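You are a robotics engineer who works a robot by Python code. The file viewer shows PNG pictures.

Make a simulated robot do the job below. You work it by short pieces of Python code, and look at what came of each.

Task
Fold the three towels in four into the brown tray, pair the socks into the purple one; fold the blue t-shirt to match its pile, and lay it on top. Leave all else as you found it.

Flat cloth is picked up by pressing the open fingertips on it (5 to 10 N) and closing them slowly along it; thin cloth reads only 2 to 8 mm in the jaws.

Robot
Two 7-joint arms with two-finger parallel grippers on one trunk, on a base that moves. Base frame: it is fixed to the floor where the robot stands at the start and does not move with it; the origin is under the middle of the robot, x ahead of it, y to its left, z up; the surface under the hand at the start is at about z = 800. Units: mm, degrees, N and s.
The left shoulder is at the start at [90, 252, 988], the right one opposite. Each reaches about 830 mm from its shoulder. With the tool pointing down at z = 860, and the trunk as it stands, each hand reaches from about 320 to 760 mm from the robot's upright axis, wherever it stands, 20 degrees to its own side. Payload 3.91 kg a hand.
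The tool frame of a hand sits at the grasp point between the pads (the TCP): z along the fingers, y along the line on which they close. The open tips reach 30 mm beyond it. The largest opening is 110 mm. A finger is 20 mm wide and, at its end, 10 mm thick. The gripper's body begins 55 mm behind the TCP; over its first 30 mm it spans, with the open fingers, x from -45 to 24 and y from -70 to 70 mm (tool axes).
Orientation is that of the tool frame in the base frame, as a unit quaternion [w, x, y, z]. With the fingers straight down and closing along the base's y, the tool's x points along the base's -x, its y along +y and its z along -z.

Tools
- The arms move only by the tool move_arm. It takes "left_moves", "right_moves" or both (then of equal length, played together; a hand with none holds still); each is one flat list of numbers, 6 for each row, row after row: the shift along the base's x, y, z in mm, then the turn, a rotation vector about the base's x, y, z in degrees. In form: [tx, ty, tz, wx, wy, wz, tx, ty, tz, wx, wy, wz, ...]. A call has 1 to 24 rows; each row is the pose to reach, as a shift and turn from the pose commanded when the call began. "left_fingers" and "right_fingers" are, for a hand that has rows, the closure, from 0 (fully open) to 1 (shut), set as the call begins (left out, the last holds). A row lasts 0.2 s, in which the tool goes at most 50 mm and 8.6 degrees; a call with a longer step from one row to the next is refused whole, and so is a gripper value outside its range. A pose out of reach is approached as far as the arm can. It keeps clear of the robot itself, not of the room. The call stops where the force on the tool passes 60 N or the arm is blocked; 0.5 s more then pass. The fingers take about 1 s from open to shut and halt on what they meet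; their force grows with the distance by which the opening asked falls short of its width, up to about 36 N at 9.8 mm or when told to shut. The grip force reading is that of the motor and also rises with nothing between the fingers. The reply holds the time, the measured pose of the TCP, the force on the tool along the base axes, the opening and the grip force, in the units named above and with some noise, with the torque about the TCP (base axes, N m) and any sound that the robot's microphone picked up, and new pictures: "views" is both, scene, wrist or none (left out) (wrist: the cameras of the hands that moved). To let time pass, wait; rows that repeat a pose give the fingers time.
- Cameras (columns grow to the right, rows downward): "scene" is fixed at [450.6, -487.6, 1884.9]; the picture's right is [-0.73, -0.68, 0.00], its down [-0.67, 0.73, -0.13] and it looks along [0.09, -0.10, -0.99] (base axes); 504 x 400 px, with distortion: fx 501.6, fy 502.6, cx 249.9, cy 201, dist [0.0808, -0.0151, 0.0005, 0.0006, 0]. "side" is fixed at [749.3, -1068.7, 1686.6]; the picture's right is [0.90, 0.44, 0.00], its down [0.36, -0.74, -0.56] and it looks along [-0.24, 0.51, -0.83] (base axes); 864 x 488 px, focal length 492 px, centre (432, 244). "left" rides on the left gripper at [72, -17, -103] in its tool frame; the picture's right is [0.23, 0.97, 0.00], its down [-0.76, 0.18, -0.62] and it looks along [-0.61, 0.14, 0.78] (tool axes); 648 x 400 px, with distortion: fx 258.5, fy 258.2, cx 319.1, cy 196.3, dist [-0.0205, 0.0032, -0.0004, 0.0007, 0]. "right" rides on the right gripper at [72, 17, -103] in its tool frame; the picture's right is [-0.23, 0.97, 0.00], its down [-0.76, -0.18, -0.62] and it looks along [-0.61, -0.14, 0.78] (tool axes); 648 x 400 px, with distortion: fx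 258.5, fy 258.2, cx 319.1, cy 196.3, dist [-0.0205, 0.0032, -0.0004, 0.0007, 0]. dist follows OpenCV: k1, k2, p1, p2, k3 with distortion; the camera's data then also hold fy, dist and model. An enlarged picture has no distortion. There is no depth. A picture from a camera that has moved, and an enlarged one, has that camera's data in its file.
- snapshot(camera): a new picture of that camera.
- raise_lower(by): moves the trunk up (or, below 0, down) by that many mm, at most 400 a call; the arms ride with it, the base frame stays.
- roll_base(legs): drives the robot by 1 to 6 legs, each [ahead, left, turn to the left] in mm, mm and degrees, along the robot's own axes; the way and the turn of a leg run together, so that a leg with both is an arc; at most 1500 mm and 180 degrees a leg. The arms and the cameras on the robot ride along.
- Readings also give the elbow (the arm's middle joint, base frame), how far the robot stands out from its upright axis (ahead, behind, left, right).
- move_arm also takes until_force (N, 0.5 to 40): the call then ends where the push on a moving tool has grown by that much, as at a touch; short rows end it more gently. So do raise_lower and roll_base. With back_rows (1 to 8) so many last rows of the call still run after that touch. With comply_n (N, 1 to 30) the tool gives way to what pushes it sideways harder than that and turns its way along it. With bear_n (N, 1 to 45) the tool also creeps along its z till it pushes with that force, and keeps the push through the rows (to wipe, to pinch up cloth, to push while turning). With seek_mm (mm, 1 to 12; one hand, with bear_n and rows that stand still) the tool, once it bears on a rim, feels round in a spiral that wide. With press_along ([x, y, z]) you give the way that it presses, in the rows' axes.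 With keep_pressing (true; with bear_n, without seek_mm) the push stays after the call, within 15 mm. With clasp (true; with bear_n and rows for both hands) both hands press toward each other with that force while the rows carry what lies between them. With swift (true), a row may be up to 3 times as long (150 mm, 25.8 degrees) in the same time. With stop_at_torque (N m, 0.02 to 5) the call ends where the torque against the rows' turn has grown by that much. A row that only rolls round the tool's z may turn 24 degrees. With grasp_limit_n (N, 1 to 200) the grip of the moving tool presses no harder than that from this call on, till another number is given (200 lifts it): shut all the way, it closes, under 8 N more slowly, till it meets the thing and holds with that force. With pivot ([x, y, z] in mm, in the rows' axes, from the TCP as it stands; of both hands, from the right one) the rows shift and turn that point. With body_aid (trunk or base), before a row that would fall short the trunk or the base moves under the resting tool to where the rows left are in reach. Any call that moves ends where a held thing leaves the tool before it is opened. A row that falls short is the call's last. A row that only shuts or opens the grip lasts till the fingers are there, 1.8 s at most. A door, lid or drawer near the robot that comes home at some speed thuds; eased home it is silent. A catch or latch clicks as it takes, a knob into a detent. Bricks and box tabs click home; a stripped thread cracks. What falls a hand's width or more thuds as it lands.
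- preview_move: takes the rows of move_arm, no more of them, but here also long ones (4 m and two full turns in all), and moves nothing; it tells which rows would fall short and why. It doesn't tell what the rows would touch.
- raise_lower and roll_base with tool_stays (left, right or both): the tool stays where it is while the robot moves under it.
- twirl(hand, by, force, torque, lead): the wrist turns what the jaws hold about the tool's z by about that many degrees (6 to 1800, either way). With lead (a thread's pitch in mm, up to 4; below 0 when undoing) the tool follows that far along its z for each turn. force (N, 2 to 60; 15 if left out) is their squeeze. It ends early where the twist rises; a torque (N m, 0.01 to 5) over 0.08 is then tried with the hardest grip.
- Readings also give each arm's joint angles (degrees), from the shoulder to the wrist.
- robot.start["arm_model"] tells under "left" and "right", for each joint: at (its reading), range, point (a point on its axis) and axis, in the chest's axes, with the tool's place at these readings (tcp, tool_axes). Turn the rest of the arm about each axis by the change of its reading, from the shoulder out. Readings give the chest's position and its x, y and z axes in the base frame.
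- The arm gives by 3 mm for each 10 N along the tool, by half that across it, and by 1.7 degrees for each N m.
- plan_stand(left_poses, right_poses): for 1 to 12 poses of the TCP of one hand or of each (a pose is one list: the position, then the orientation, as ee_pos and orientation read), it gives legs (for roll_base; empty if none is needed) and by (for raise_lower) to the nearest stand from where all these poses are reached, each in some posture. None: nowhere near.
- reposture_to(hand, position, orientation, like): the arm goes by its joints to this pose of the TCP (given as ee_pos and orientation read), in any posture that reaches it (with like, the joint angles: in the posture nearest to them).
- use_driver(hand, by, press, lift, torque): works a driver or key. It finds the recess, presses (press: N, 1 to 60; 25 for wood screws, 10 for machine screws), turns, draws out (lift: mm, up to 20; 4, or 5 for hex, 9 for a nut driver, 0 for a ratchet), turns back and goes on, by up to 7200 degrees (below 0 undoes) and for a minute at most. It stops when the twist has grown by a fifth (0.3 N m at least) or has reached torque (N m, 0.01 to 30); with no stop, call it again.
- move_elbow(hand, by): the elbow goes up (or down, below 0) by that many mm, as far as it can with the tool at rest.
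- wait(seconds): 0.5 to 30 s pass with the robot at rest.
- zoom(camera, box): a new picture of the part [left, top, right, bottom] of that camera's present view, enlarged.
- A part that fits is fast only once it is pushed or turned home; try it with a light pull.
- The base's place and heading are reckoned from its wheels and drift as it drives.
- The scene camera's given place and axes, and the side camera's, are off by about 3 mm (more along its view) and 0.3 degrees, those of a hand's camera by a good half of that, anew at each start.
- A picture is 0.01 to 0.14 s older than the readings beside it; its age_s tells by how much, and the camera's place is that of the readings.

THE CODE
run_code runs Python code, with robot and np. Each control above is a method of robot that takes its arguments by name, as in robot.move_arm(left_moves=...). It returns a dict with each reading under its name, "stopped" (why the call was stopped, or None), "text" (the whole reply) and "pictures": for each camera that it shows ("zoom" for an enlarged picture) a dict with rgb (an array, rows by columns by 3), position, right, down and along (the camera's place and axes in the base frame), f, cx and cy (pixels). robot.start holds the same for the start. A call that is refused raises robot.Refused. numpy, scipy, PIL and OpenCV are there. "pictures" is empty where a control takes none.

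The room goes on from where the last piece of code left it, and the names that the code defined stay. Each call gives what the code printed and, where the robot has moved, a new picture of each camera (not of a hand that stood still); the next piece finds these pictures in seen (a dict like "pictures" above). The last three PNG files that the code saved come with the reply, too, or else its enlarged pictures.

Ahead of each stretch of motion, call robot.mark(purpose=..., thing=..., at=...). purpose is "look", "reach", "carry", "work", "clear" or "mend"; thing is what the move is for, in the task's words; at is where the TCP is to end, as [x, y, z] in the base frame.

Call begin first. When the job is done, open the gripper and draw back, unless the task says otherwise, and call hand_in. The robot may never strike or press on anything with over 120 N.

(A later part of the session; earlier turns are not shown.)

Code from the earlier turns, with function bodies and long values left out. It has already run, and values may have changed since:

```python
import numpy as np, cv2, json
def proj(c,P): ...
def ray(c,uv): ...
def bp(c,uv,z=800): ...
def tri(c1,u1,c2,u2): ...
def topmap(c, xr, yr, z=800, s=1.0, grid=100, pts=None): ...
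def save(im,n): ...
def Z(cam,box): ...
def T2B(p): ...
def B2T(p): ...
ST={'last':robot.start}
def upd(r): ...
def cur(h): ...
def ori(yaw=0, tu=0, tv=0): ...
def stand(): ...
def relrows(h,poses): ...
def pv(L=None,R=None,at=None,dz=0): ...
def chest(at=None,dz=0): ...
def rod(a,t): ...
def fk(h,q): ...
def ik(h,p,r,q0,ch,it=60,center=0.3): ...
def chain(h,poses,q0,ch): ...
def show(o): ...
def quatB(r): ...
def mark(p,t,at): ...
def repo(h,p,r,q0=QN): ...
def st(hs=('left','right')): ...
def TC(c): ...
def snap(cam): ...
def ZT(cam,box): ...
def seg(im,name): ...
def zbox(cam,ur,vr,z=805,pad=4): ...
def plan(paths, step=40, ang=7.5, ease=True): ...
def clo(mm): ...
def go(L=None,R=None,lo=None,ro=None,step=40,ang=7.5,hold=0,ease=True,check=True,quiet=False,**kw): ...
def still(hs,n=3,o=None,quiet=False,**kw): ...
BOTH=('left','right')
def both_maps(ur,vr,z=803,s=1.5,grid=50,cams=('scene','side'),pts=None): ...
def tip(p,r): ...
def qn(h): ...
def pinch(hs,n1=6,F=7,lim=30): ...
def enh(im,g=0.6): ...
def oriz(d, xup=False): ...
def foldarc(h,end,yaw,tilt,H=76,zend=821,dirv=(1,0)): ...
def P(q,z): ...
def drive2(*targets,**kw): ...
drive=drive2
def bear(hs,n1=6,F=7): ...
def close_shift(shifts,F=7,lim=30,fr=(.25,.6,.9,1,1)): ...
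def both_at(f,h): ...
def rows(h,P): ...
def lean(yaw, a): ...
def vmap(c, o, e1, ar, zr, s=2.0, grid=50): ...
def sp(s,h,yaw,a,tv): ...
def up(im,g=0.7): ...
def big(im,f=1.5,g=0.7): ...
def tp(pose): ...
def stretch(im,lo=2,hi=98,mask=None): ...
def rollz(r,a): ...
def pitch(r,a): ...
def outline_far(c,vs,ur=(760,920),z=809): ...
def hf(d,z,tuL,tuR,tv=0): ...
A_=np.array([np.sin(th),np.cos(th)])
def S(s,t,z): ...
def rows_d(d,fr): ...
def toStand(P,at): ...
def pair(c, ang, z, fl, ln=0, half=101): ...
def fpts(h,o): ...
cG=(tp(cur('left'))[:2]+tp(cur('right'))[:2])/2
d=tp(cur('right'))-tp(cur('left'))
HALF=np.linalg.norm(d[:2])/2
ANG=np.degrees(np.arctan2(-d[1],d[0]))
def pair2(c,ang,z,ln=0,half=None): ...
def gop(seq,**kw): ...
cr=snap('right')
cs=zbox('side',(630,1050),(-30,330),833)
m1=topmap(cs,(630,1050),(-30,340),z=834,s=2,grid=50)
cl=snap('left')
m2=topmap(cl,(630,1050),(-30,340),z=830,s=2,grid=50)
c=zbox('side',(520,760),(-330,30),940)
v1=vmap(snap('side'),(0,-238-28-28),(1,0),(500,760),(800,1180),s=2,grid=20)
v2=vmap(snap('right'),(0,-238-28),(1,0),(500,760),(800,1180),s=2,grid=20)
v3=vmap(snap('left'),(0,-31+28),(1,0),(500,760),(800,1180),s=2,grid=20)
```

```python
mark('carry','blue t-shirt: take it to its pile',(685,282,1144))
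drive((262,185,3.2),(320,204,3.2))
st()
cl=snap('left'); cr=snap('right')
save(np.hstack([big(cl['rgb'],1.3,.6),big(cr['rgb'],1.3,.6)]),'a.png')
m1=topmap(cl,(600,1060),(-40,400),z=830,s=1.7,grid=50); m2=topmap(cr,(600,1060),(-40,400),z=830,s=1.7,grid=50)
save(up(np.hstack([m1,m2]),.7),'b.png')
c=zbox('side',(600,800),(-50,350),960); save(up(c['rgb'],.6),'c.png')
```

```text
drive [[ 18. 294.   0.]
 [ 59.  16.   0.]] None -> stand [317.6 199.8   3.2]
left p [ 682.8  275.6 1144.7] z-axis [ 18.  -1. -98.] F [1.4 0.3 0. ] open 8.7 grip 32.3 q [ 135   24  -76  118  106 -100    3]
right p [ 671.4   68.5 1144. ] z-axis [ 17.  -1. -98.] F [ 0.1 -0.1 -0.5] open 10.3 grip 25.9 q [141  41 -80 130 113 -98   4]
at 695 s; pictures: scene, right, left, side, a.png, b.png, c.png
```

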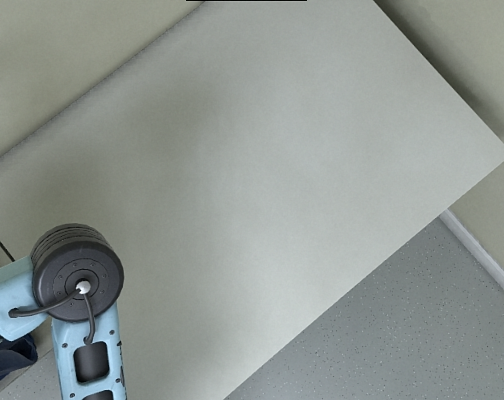

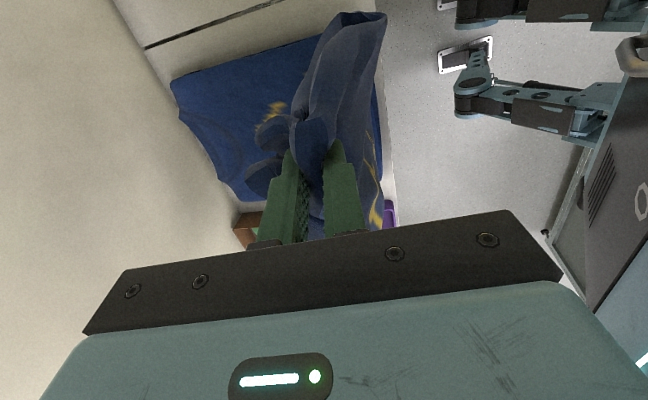

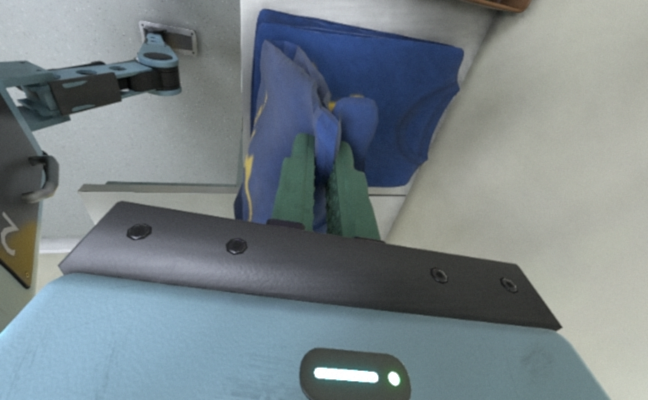

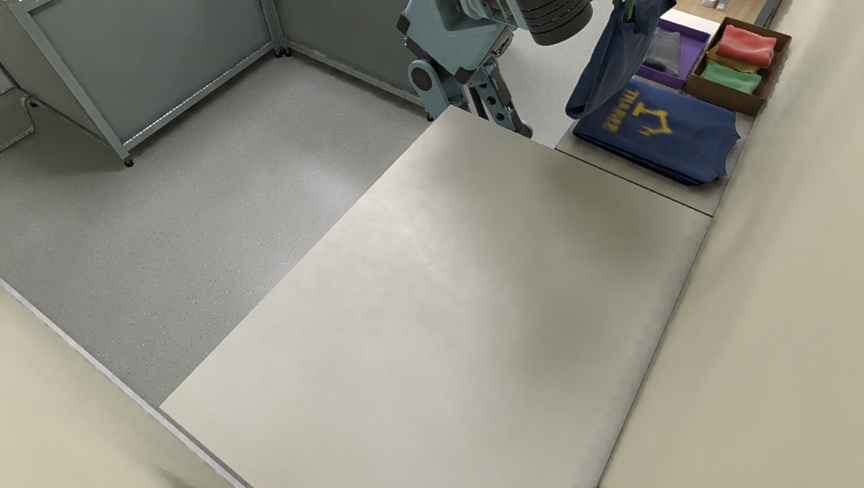

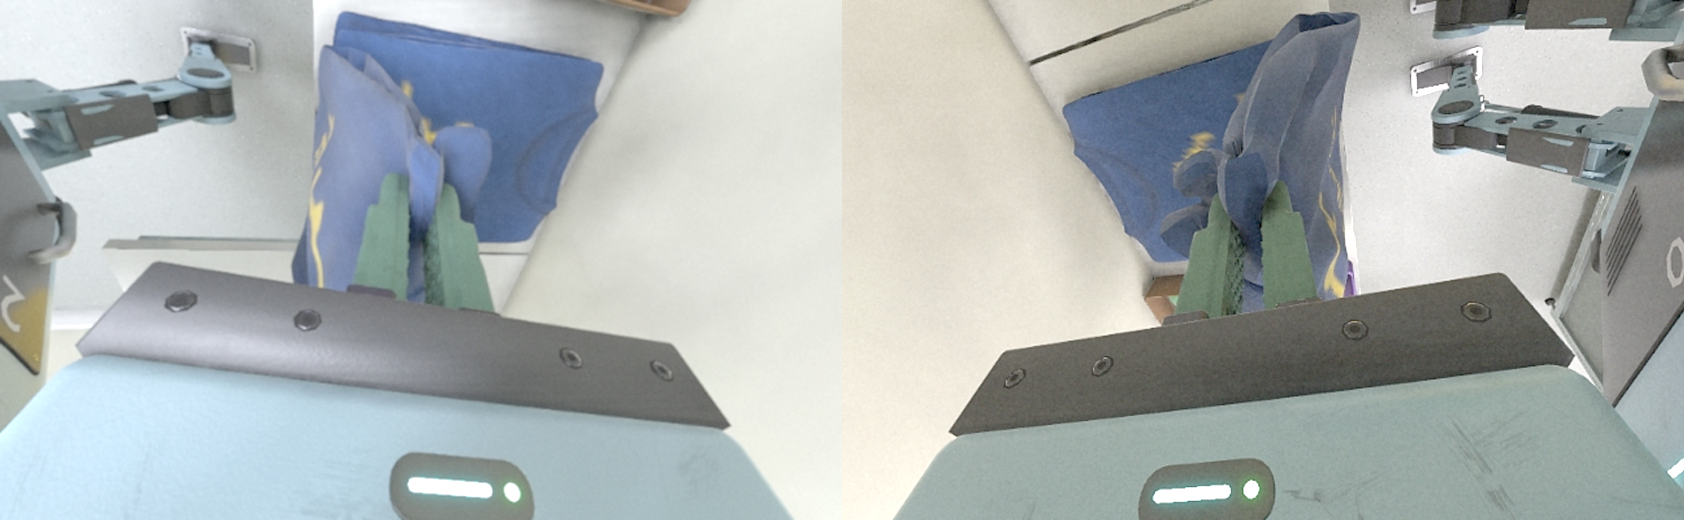

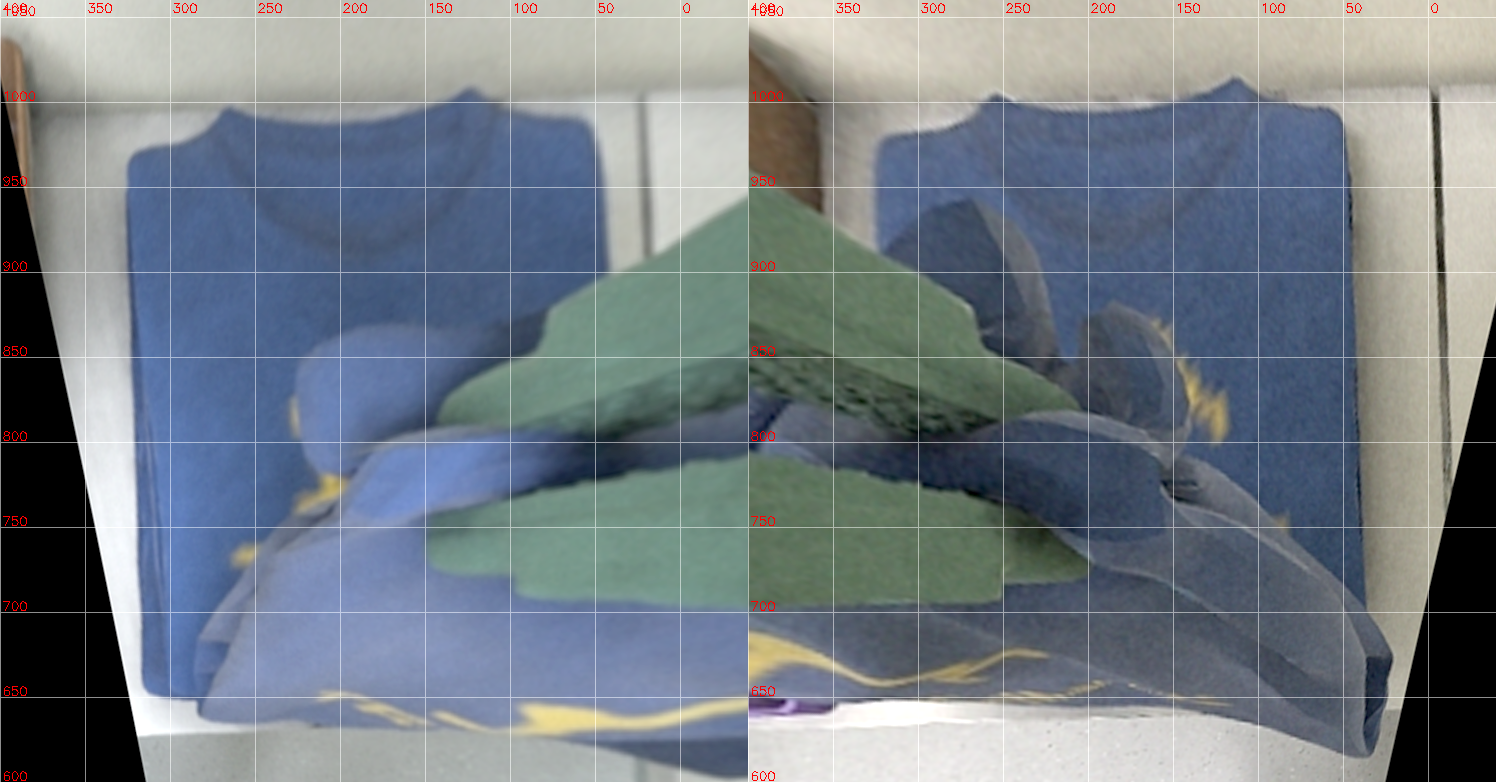

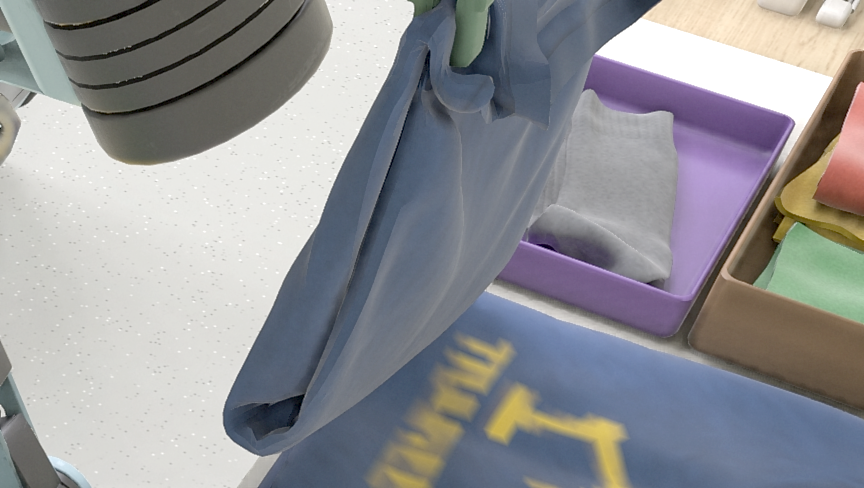

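```python
cs=zbox('side',(600,800),(-50,350),960)
zr=ZT('right',[300,0,420,80]); zl=ZT('left',[230,0,350,80])
save(np.hstack([up(zl['rgb'],.6),up(zr['rgb'],.6)]),'a.png')
for z in (860,870,880,890,900,910):
    print(z,'side bottom',bp(cs,(262,450),z+7)+[-11,33,-7],'side centre',bp(cs,(262,422),z+7)+[-11,33,-7],'right',bp(cr,(365,16),z),'left',bp(cl,(283,46),z))
```

```text
860 side bottom [653.7  42.3 860. ] side centre [643.  66. 860.] right [654.4  28.5 860. ] left [683.4 282.6 860. ]
870 side bottom [656.4  30.5 870. ] side centre [645.8  53.9 870. ] right [653.9  27.7 870. ] left [682.5 284.4 870. ]
880 side bottom [659.1  18.7 880. ] side centre [648.7  41.8 880. ] right [653.5  26.9 880. ] left [681.6 286.1 880. ]
890 side bottom [661.8   6.9 890. ] side centre [651.5  29.8 890. ] right [653.   26.1 890. ] left [680.7 287.9 890. ]
900 side bottom [664.6  -4.9 900. ] side centre [654.4  17.7 900. ] right [652.6  25.2 900. ] left [679.9 289.6 900. ]
910 side bottom [667.3 -16.7 910. ] side centre [657.2   5.6 910. ] right [652.1  24.4 910. ] left [679.  291.4 910. ]
at 697 s; pictures: a.png
```

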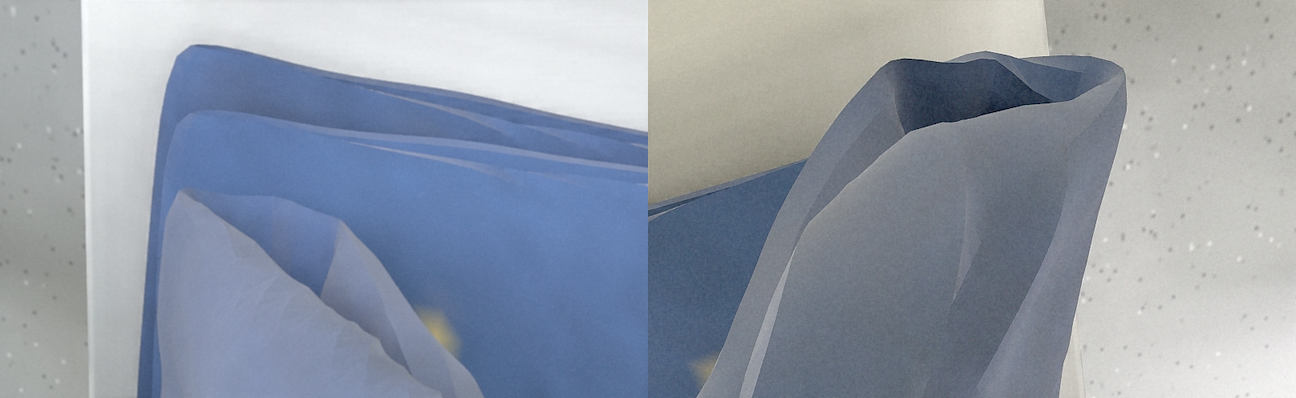

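```python
ZP=827
def pp(h,x,ln,v=187,ang=87): return pair2((655+x,v),ang,ZP+h,ln)
seq1=[pp(262,15,10,186,87.5),pp(238,18,11,188,86.5),pp(225,47,14,188,86.5),pp(203,92,19,188),pp(174,134,24),pp(145,166,27)]
seq2=[pp(100,201,30),pp(55,223,30),pp(25,231,24),pp(8,233,10),pp(2,233,3)]
print(pv([s[0] for s in seq1+seq2],[s[1] for s in seq1+seq2]))
mark('carry','blue t-shirt: lay it on its pile',seq2[-1][0][0])
gop(seq1,step=24,ang=5)
cl=snap('left'); cr=snap('right')
save(np.hstack([big(cl['rgb'],1.3,.6),big(cr['rgb'],1.3,.6)]),'a.png')
m1=topmap(cl,(600,1060),(-40,400),z=835,s=1.7,grid=50); m2=topmap(cr,(600,1060),(-40,400),z=835,s=1.7,grid=50)
save(up(np.hstack([m1,m2]),.7),'b.png')
c=zbox('side',(620,1000),(-30,330),880); save(up(c['rgb'],.6),'c.png')
```

```text
every row is in reach
left p [802.9 290.  998.3] z-axis [ 45.   3. -89.] F [1.4 0.6 0.5] open 8.7 grip 31.6 q [121  26 -94 116  68 -87   3]
right p [813.7  83.5 998.3] z-axis [ 45.   2. -89.] F [ 0.6 -0.5  0. ] open 10.3 grip 25.4 q [123  40 -96 123  68 -83  -8]
at 700 s; pictures: scene, right, left, side, a.png, b.png, c.png
```

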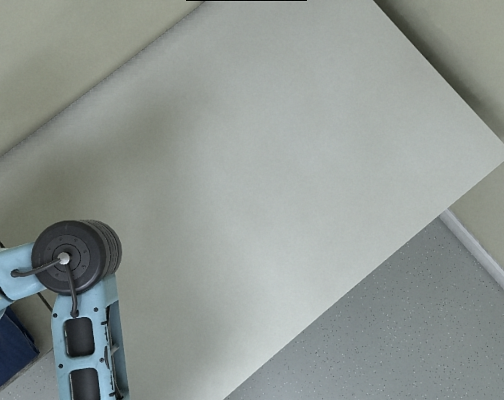

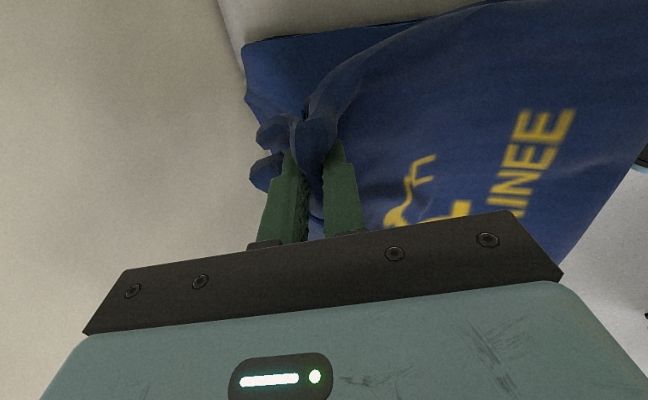

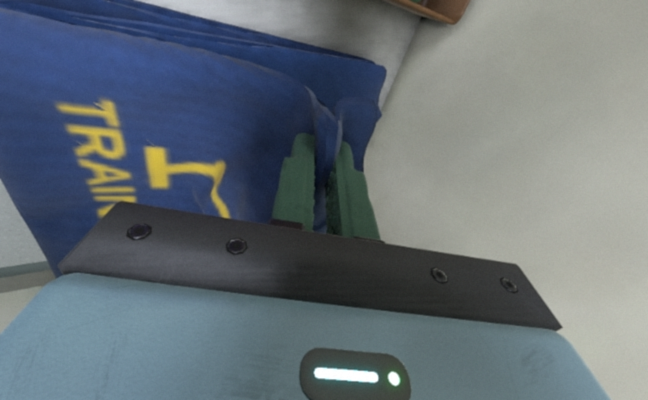

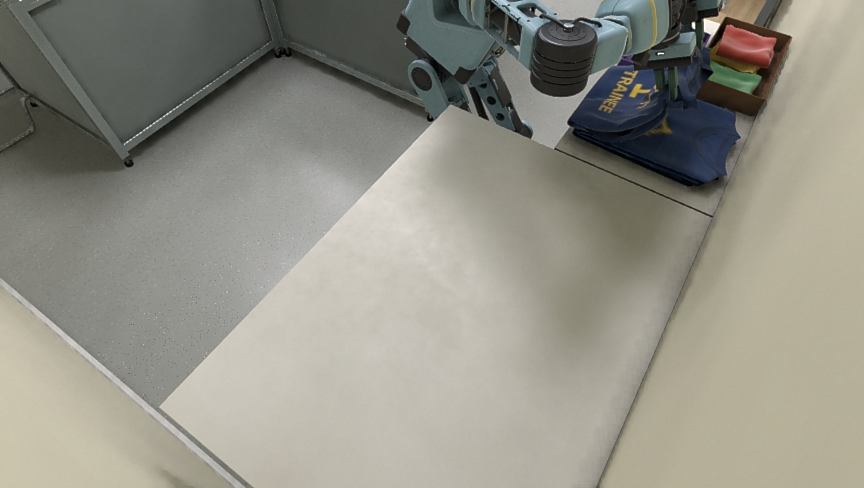

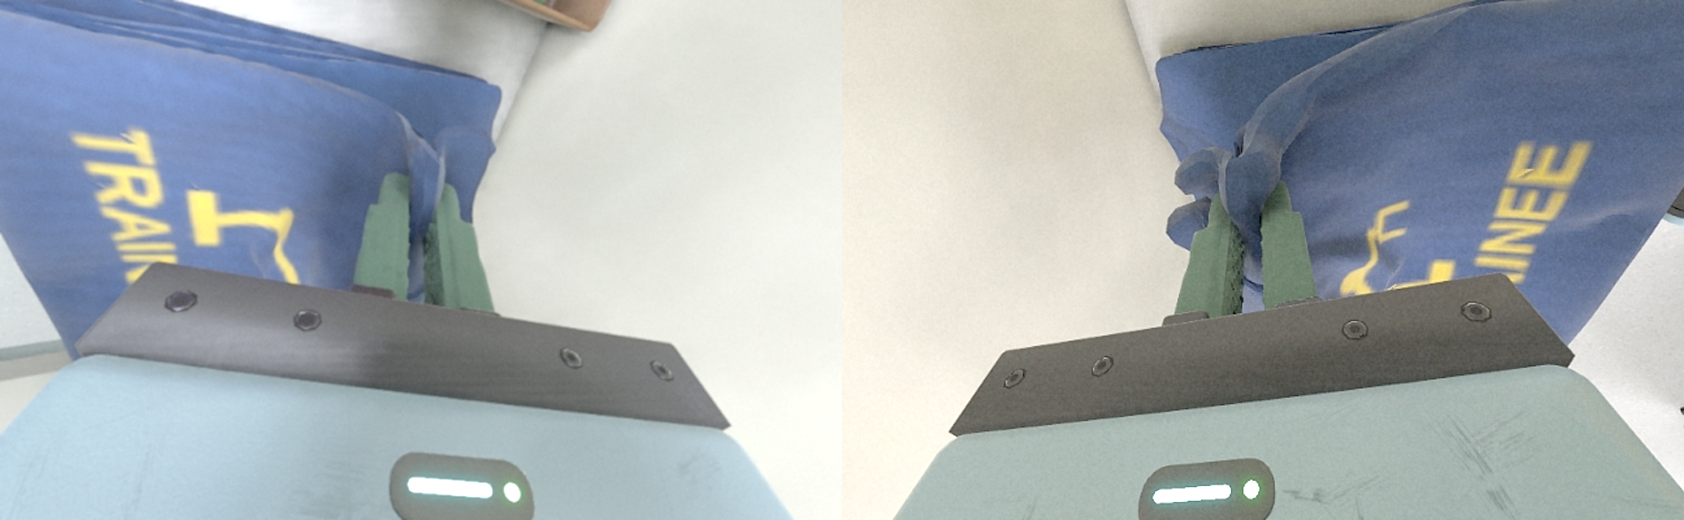

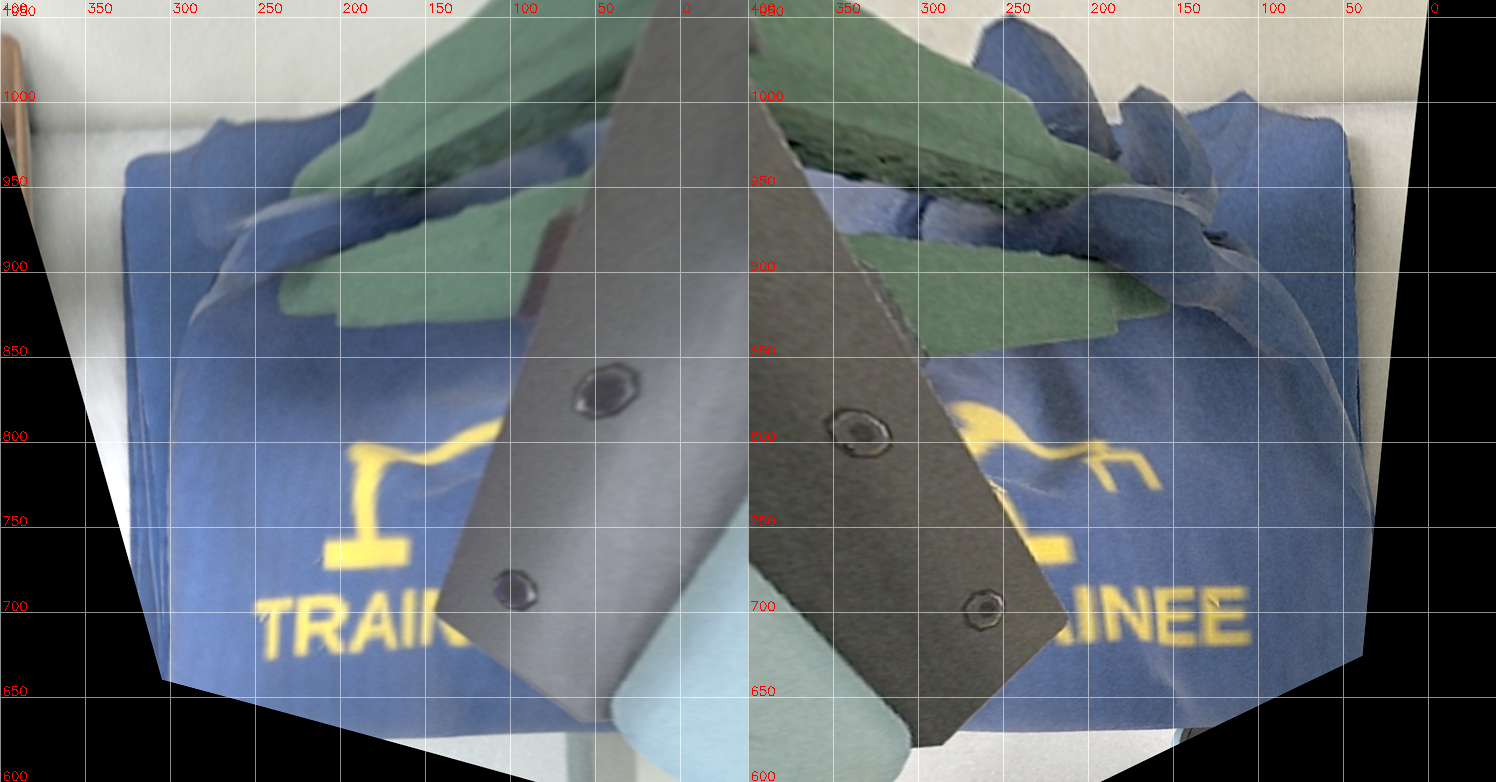

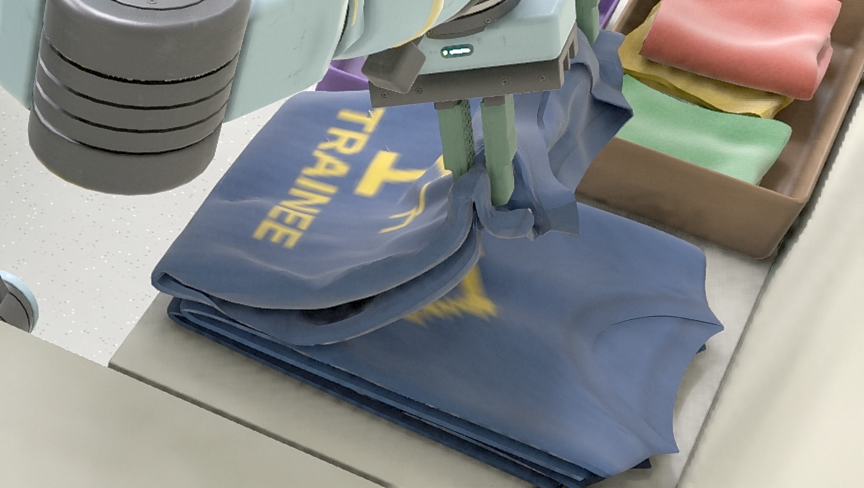

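```python
seq2=[pp(136,188,29),pp(100,214,31),pp(58,230,31),pp(32,234,27)]
gop(seq2,step=20,ang=5)
cl=snap('left'); cr=snap('right')
save(np.hstack([big(cl['rgb'],1.3,.6),big(cr['rgb'],1.3,.6)]),'a.png')
m1=topmap(zbox('side',(630,1050),(-30,340),850),(630,1050),(-30,340),z=852,s=1.9,grid=50)
m2=topmap(cr,(630,1050),(0,370),z=840,s=1.9,grid=50)
save(up(np.hstack([m1,m2]),.7),'b.png')
c=zbox('side',(620,1000),(-30,330),860); save(up(c['rgb'],.6),'c.png')
```

```text
left p [869.9 289.4 886.7] z-axis [ 46.   2. -89.] F [1.8 1.3 4.3] open 8.7 grip 31.4 q [ 111   22 -102   99   56  -73   -2]
right p [880.3  82.7 886.5] z-axis [ 46.   3. -89.] F [ 1.2 -0.7  1. ] open 10.3 grip 25.0 q [ 112   36 -104  107   55  -69  -12]
at 702 s; pictures: scene, right, left, side, a.png, b.png, c.png
```

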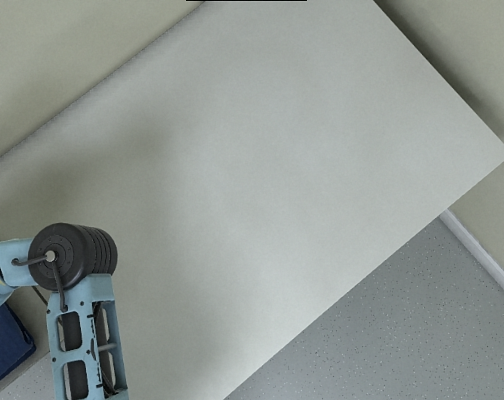

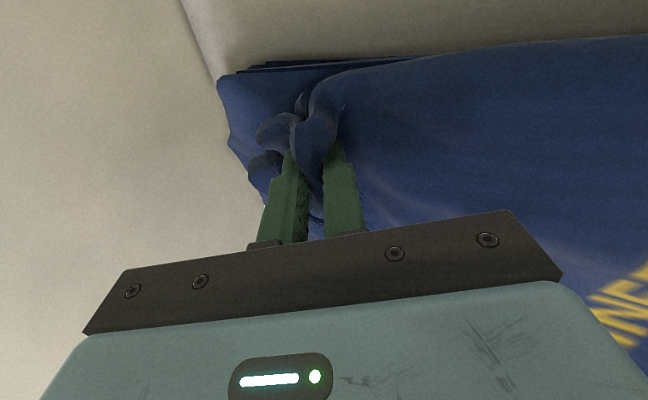

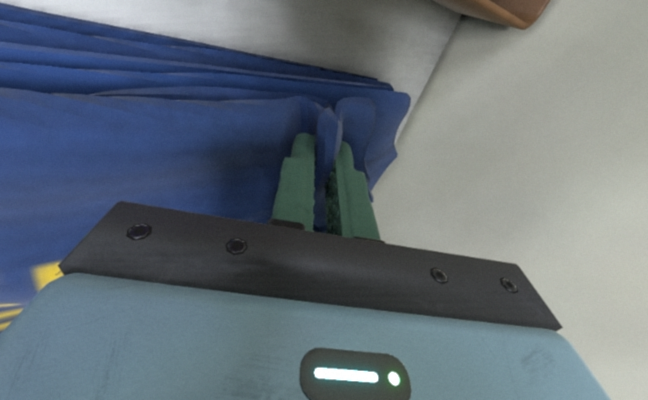

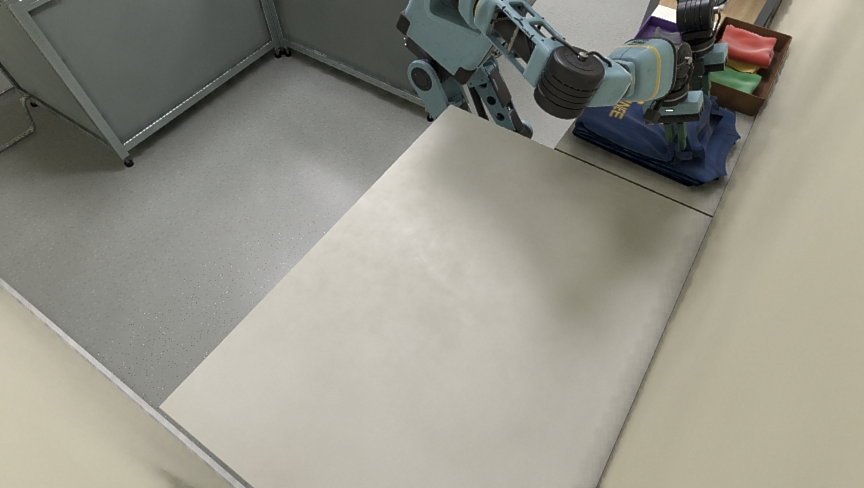

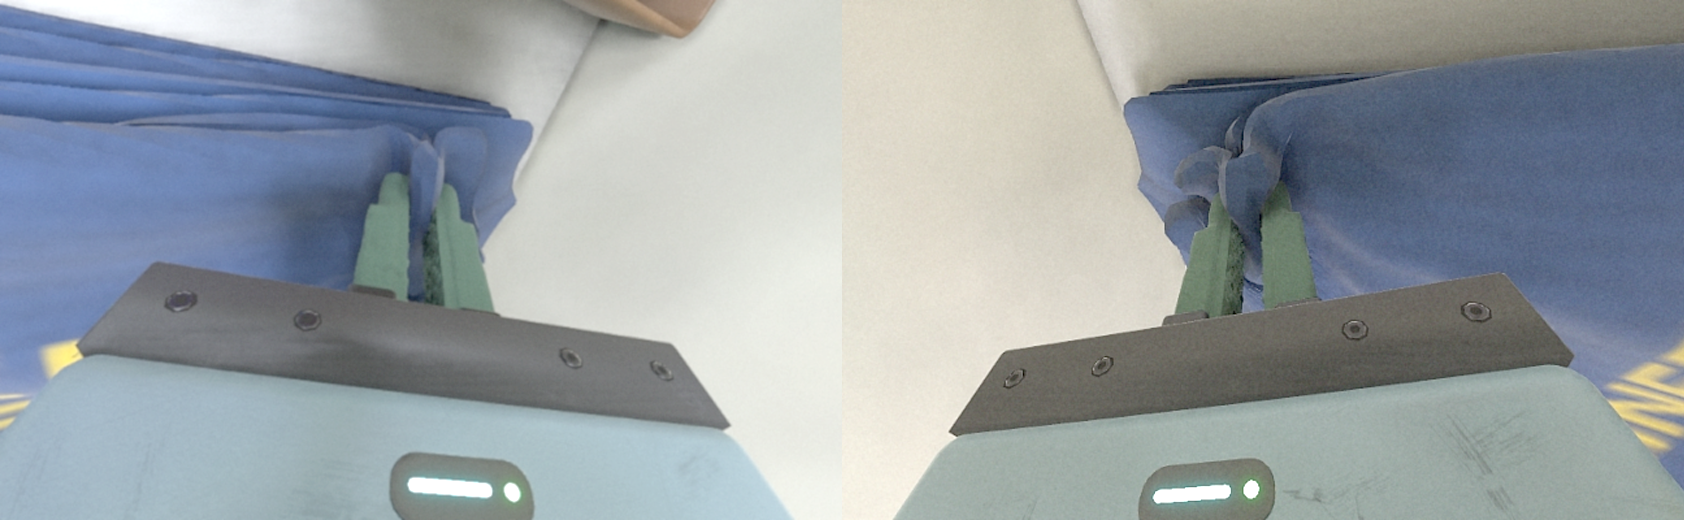

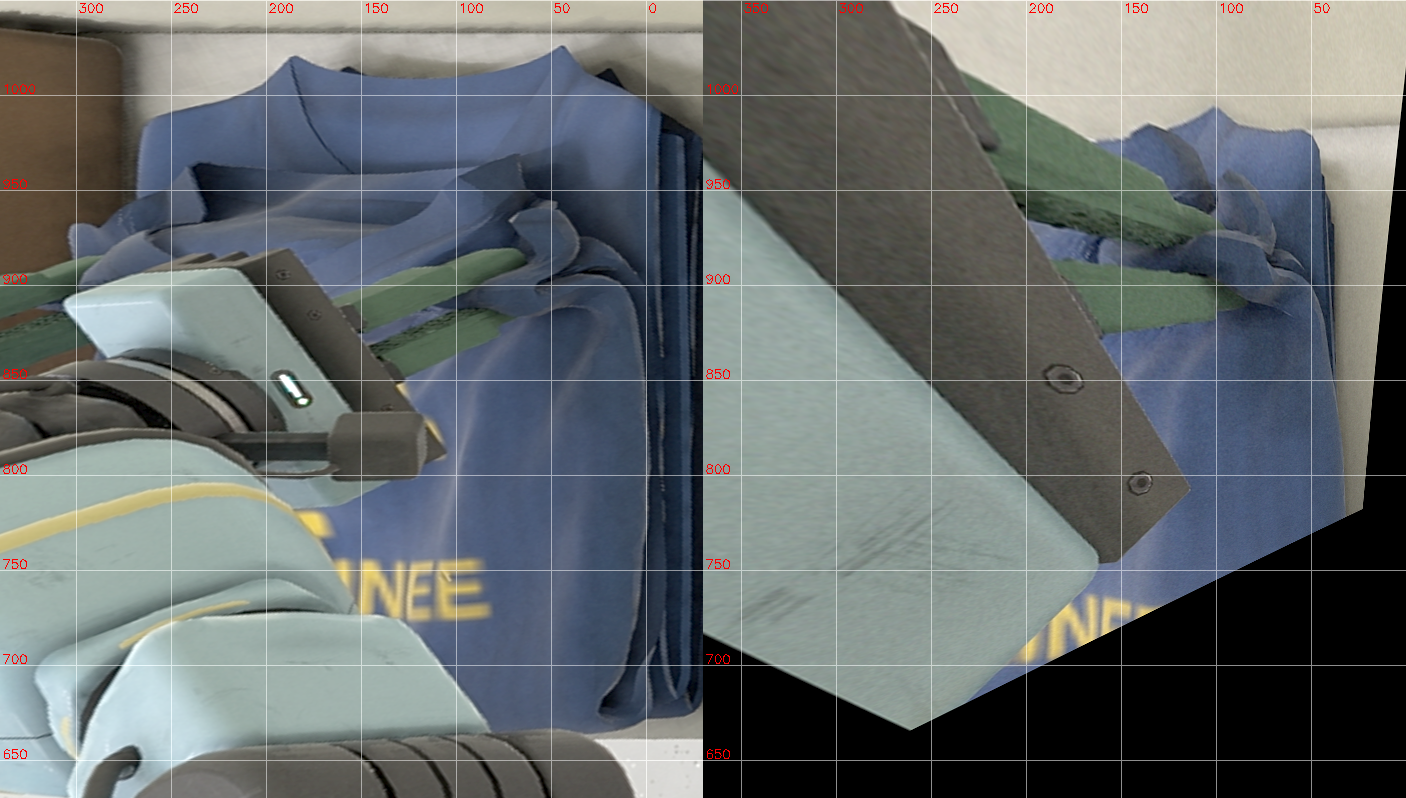

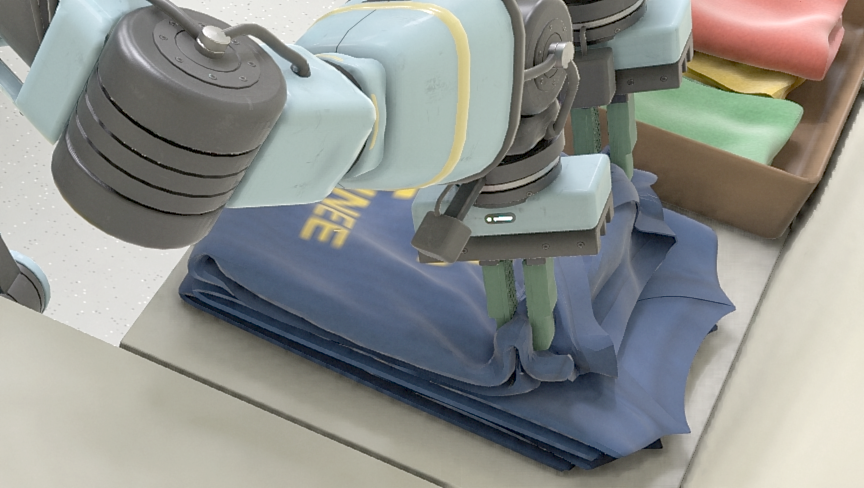

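```python
a1=pp(30,235,14); a2=pp(27,236,0)
L=[a1[0],a2[0]]; R=[(a1[1][0]+[0,0,-2],a1[1][1]),(a2[1][0]+[0,0,-3],a2[1][1])]
go(L=L,R=R,step=15,ang=5.5,hold=1)
r=ST['last']
for h in BOTH: print(h,B2T(np.array(r[h+'_wrist_torque'])*1000))
cl=ZT('left',[150,40,500,260]); cr=ZT('right',[150,40,500,260])
save(np.hstack([up(cl['rgb'],.6),up(cr['rgb'],.6)]),'a.png')
c=zbox('side',(800,1030),(-10,300),850); save(up(c['rgb'],.6),'c.png')
```

```text
left p [886.  290.6 886.9] z-axis [   1.   -1. -100.] F [3.3 1.7 7.5] open 8.7 grip 31.1 q [110  14 -96  73  87 -81 -29]
right p [896.6  84.6 883.5] z-axis [  -0.    1. -100.] F [ 1.7 -0.1  5. ] open 10.3 grip 24.6 q [111  27 -98  80  88 -80 -39]
left [-115.8   34.6    0. ]
right [ 90.1 -68.4 -10. ]
at 704 s; pictures: scene, right, left, side, a.png, c.png
```

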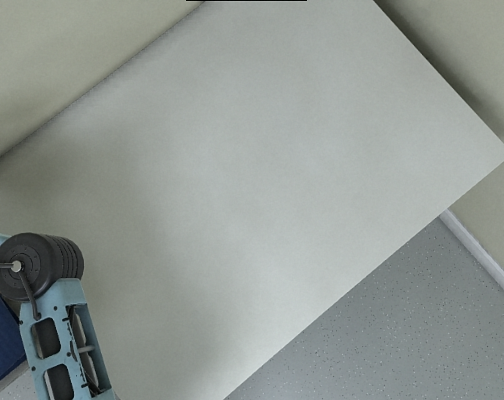

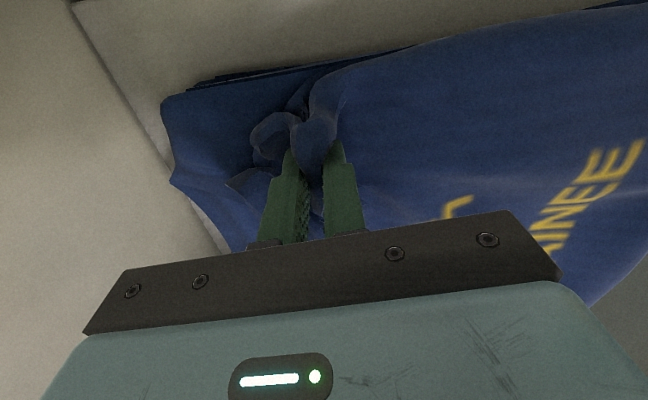

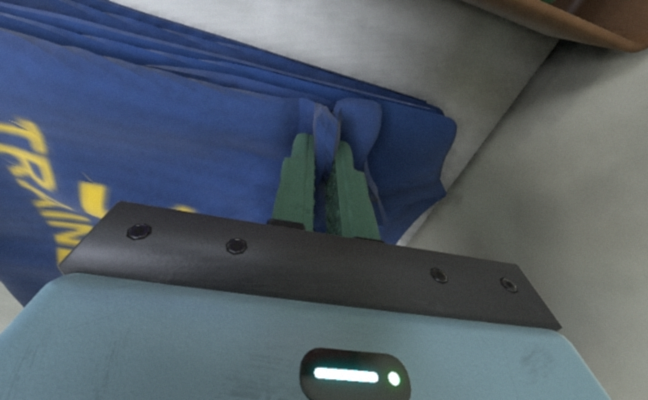

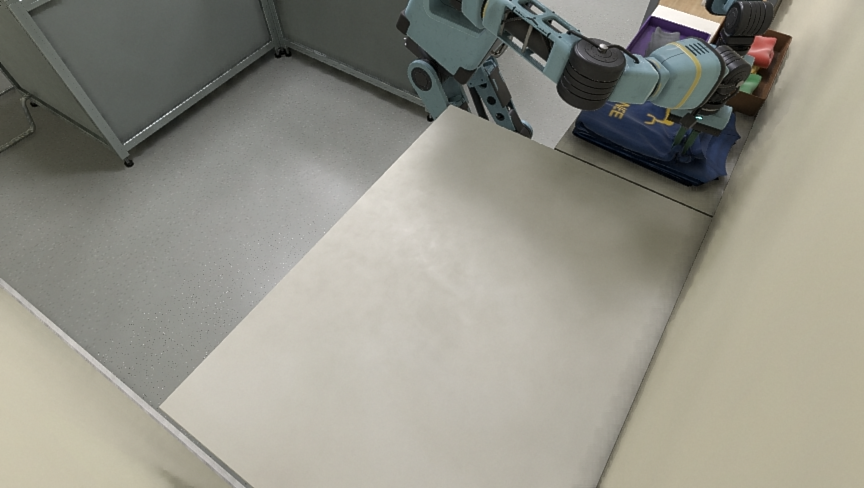

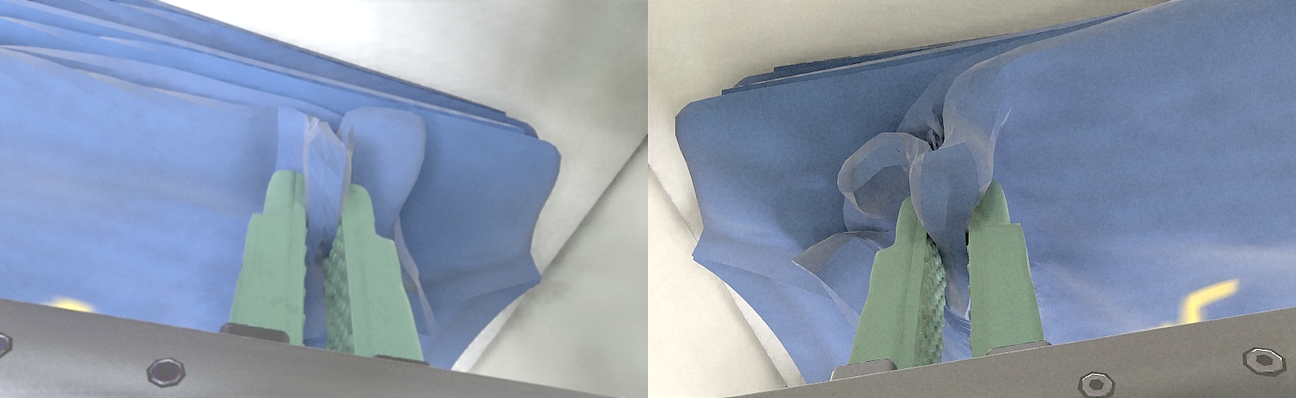

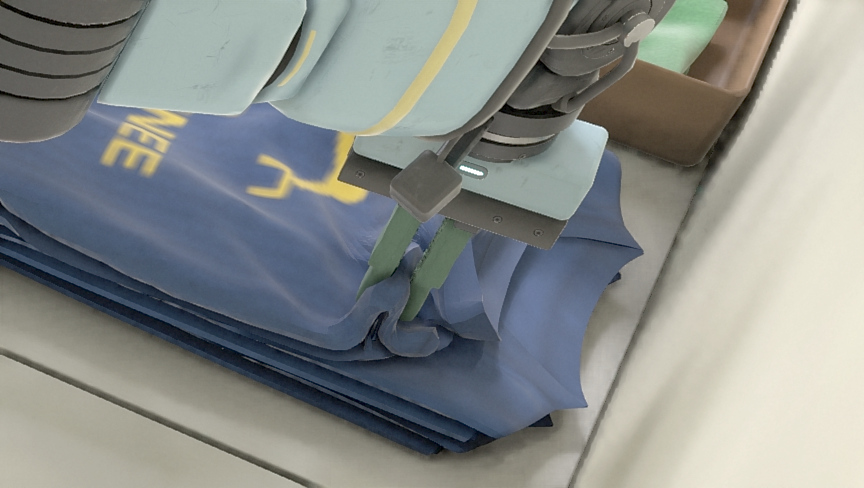

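```python
print([l for l in ST['last']['text'].split('\n') if 'stands out' in l])
a87=np.array([np.sin(np.radians(87)),np.cos(np.radians(87))])
mark('work','blue t-shirt: spread the pinched shoulders flat on the pile',(918,292,885))
fr=np.array([.45,.85,1,1])
r=upd(robot.move_arm(left_moves=rows_d([*(32*a87),-0.5],fr),right_moves=rows_d([*(32*a87),-1.5],fr),left_fingers=clo(74),right_fingers=clo(74)))
print(r['stopped']); st(); print([l for l in r['text'].split('\n') if 'stands out' in l])
for h in BOTH: print(h,B2T(np.array(r[h+'_wrist_torque'])*1000))
cl=ZT('left',[150,20,520,260]); cr=ZT('right',[130,20,500,260])
save(np.hstack([up(cl['rgb'],.6),up(cr['rgb'],.6)]),'a.png')
c=zbox('side',(800,1030),(-10,300),850); save(up(c['rgb'],.6),'c.png')
```

```text
['stands out: [630.0, 280.0, 380.0, 450.0]']
None
left p [917.4 293.  882.5] z-axis [  -1.   -0. -100.] F [1.8 0.4 1. ] open 74.5 grip 0.1 q [109  10 -95  60  88 -82 -37]
right p [928.8  85.2 879.7] z-axis [  -0.   -0. -100.] F [-0.1 -0.   0.5] open 74.1 grip 0.2 q [111  22 -98  69  90 -80 -46]
['stands out: [660.0, 280.0, 350.0, 420.0]']
left [-66.4 263.4 -30. ]
right [ 13.   52.3 -10. ]
at 706 s; pictures: scene, right, left, side, a.png, c.png
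```

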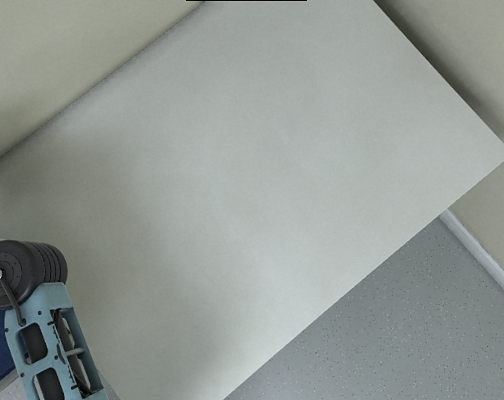

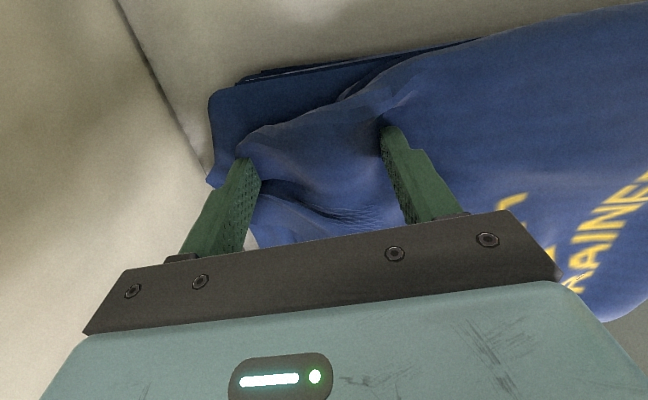

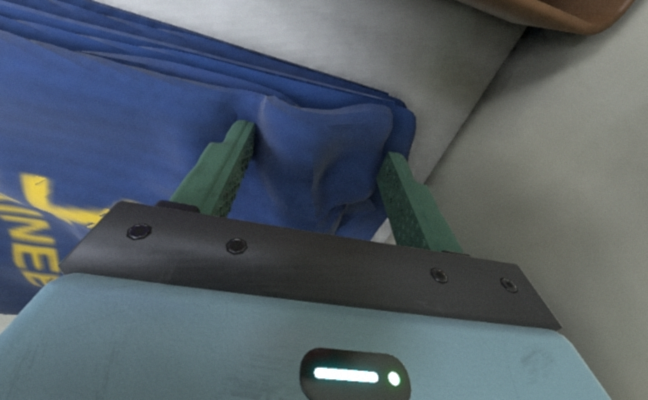

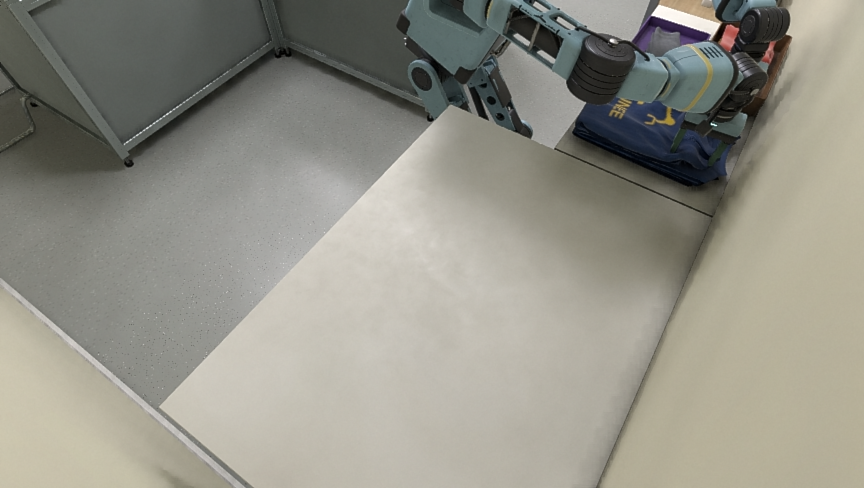

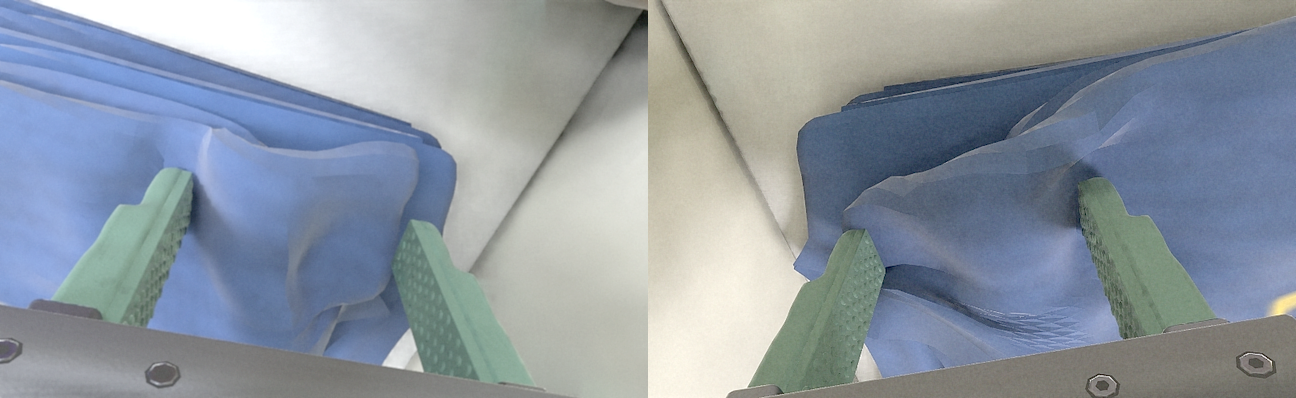

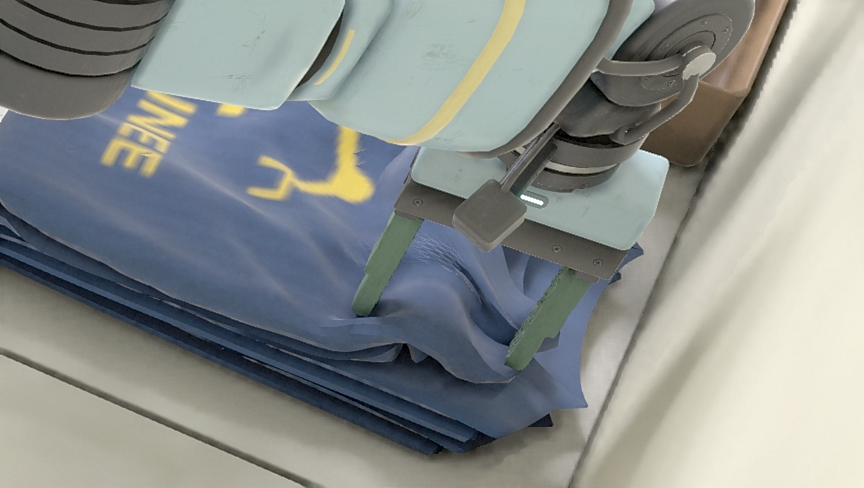

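```python
c=zbox('side',(850,1010),(0,110),850); save(up(c['rgb'],.6),'a.png')
cl=snap('left'); cr=snap('right')
v1=vmap(c,(0,18),(1,0),(840,1040),(800,910),s=4,grid=20)
m1=topmap(cl,(820,1040),(160,370),z=850,s=3,grid=50); m2=topmap(cr,(820,1040),(10,220),z=850,s=3,grid=50)
save(up(np.hstack([m1,m2]),.7),'b.png'); save(up(v1,.6),'c.png')
```

```text
at 706 s; pictures: a.png, b.png, c.png
```

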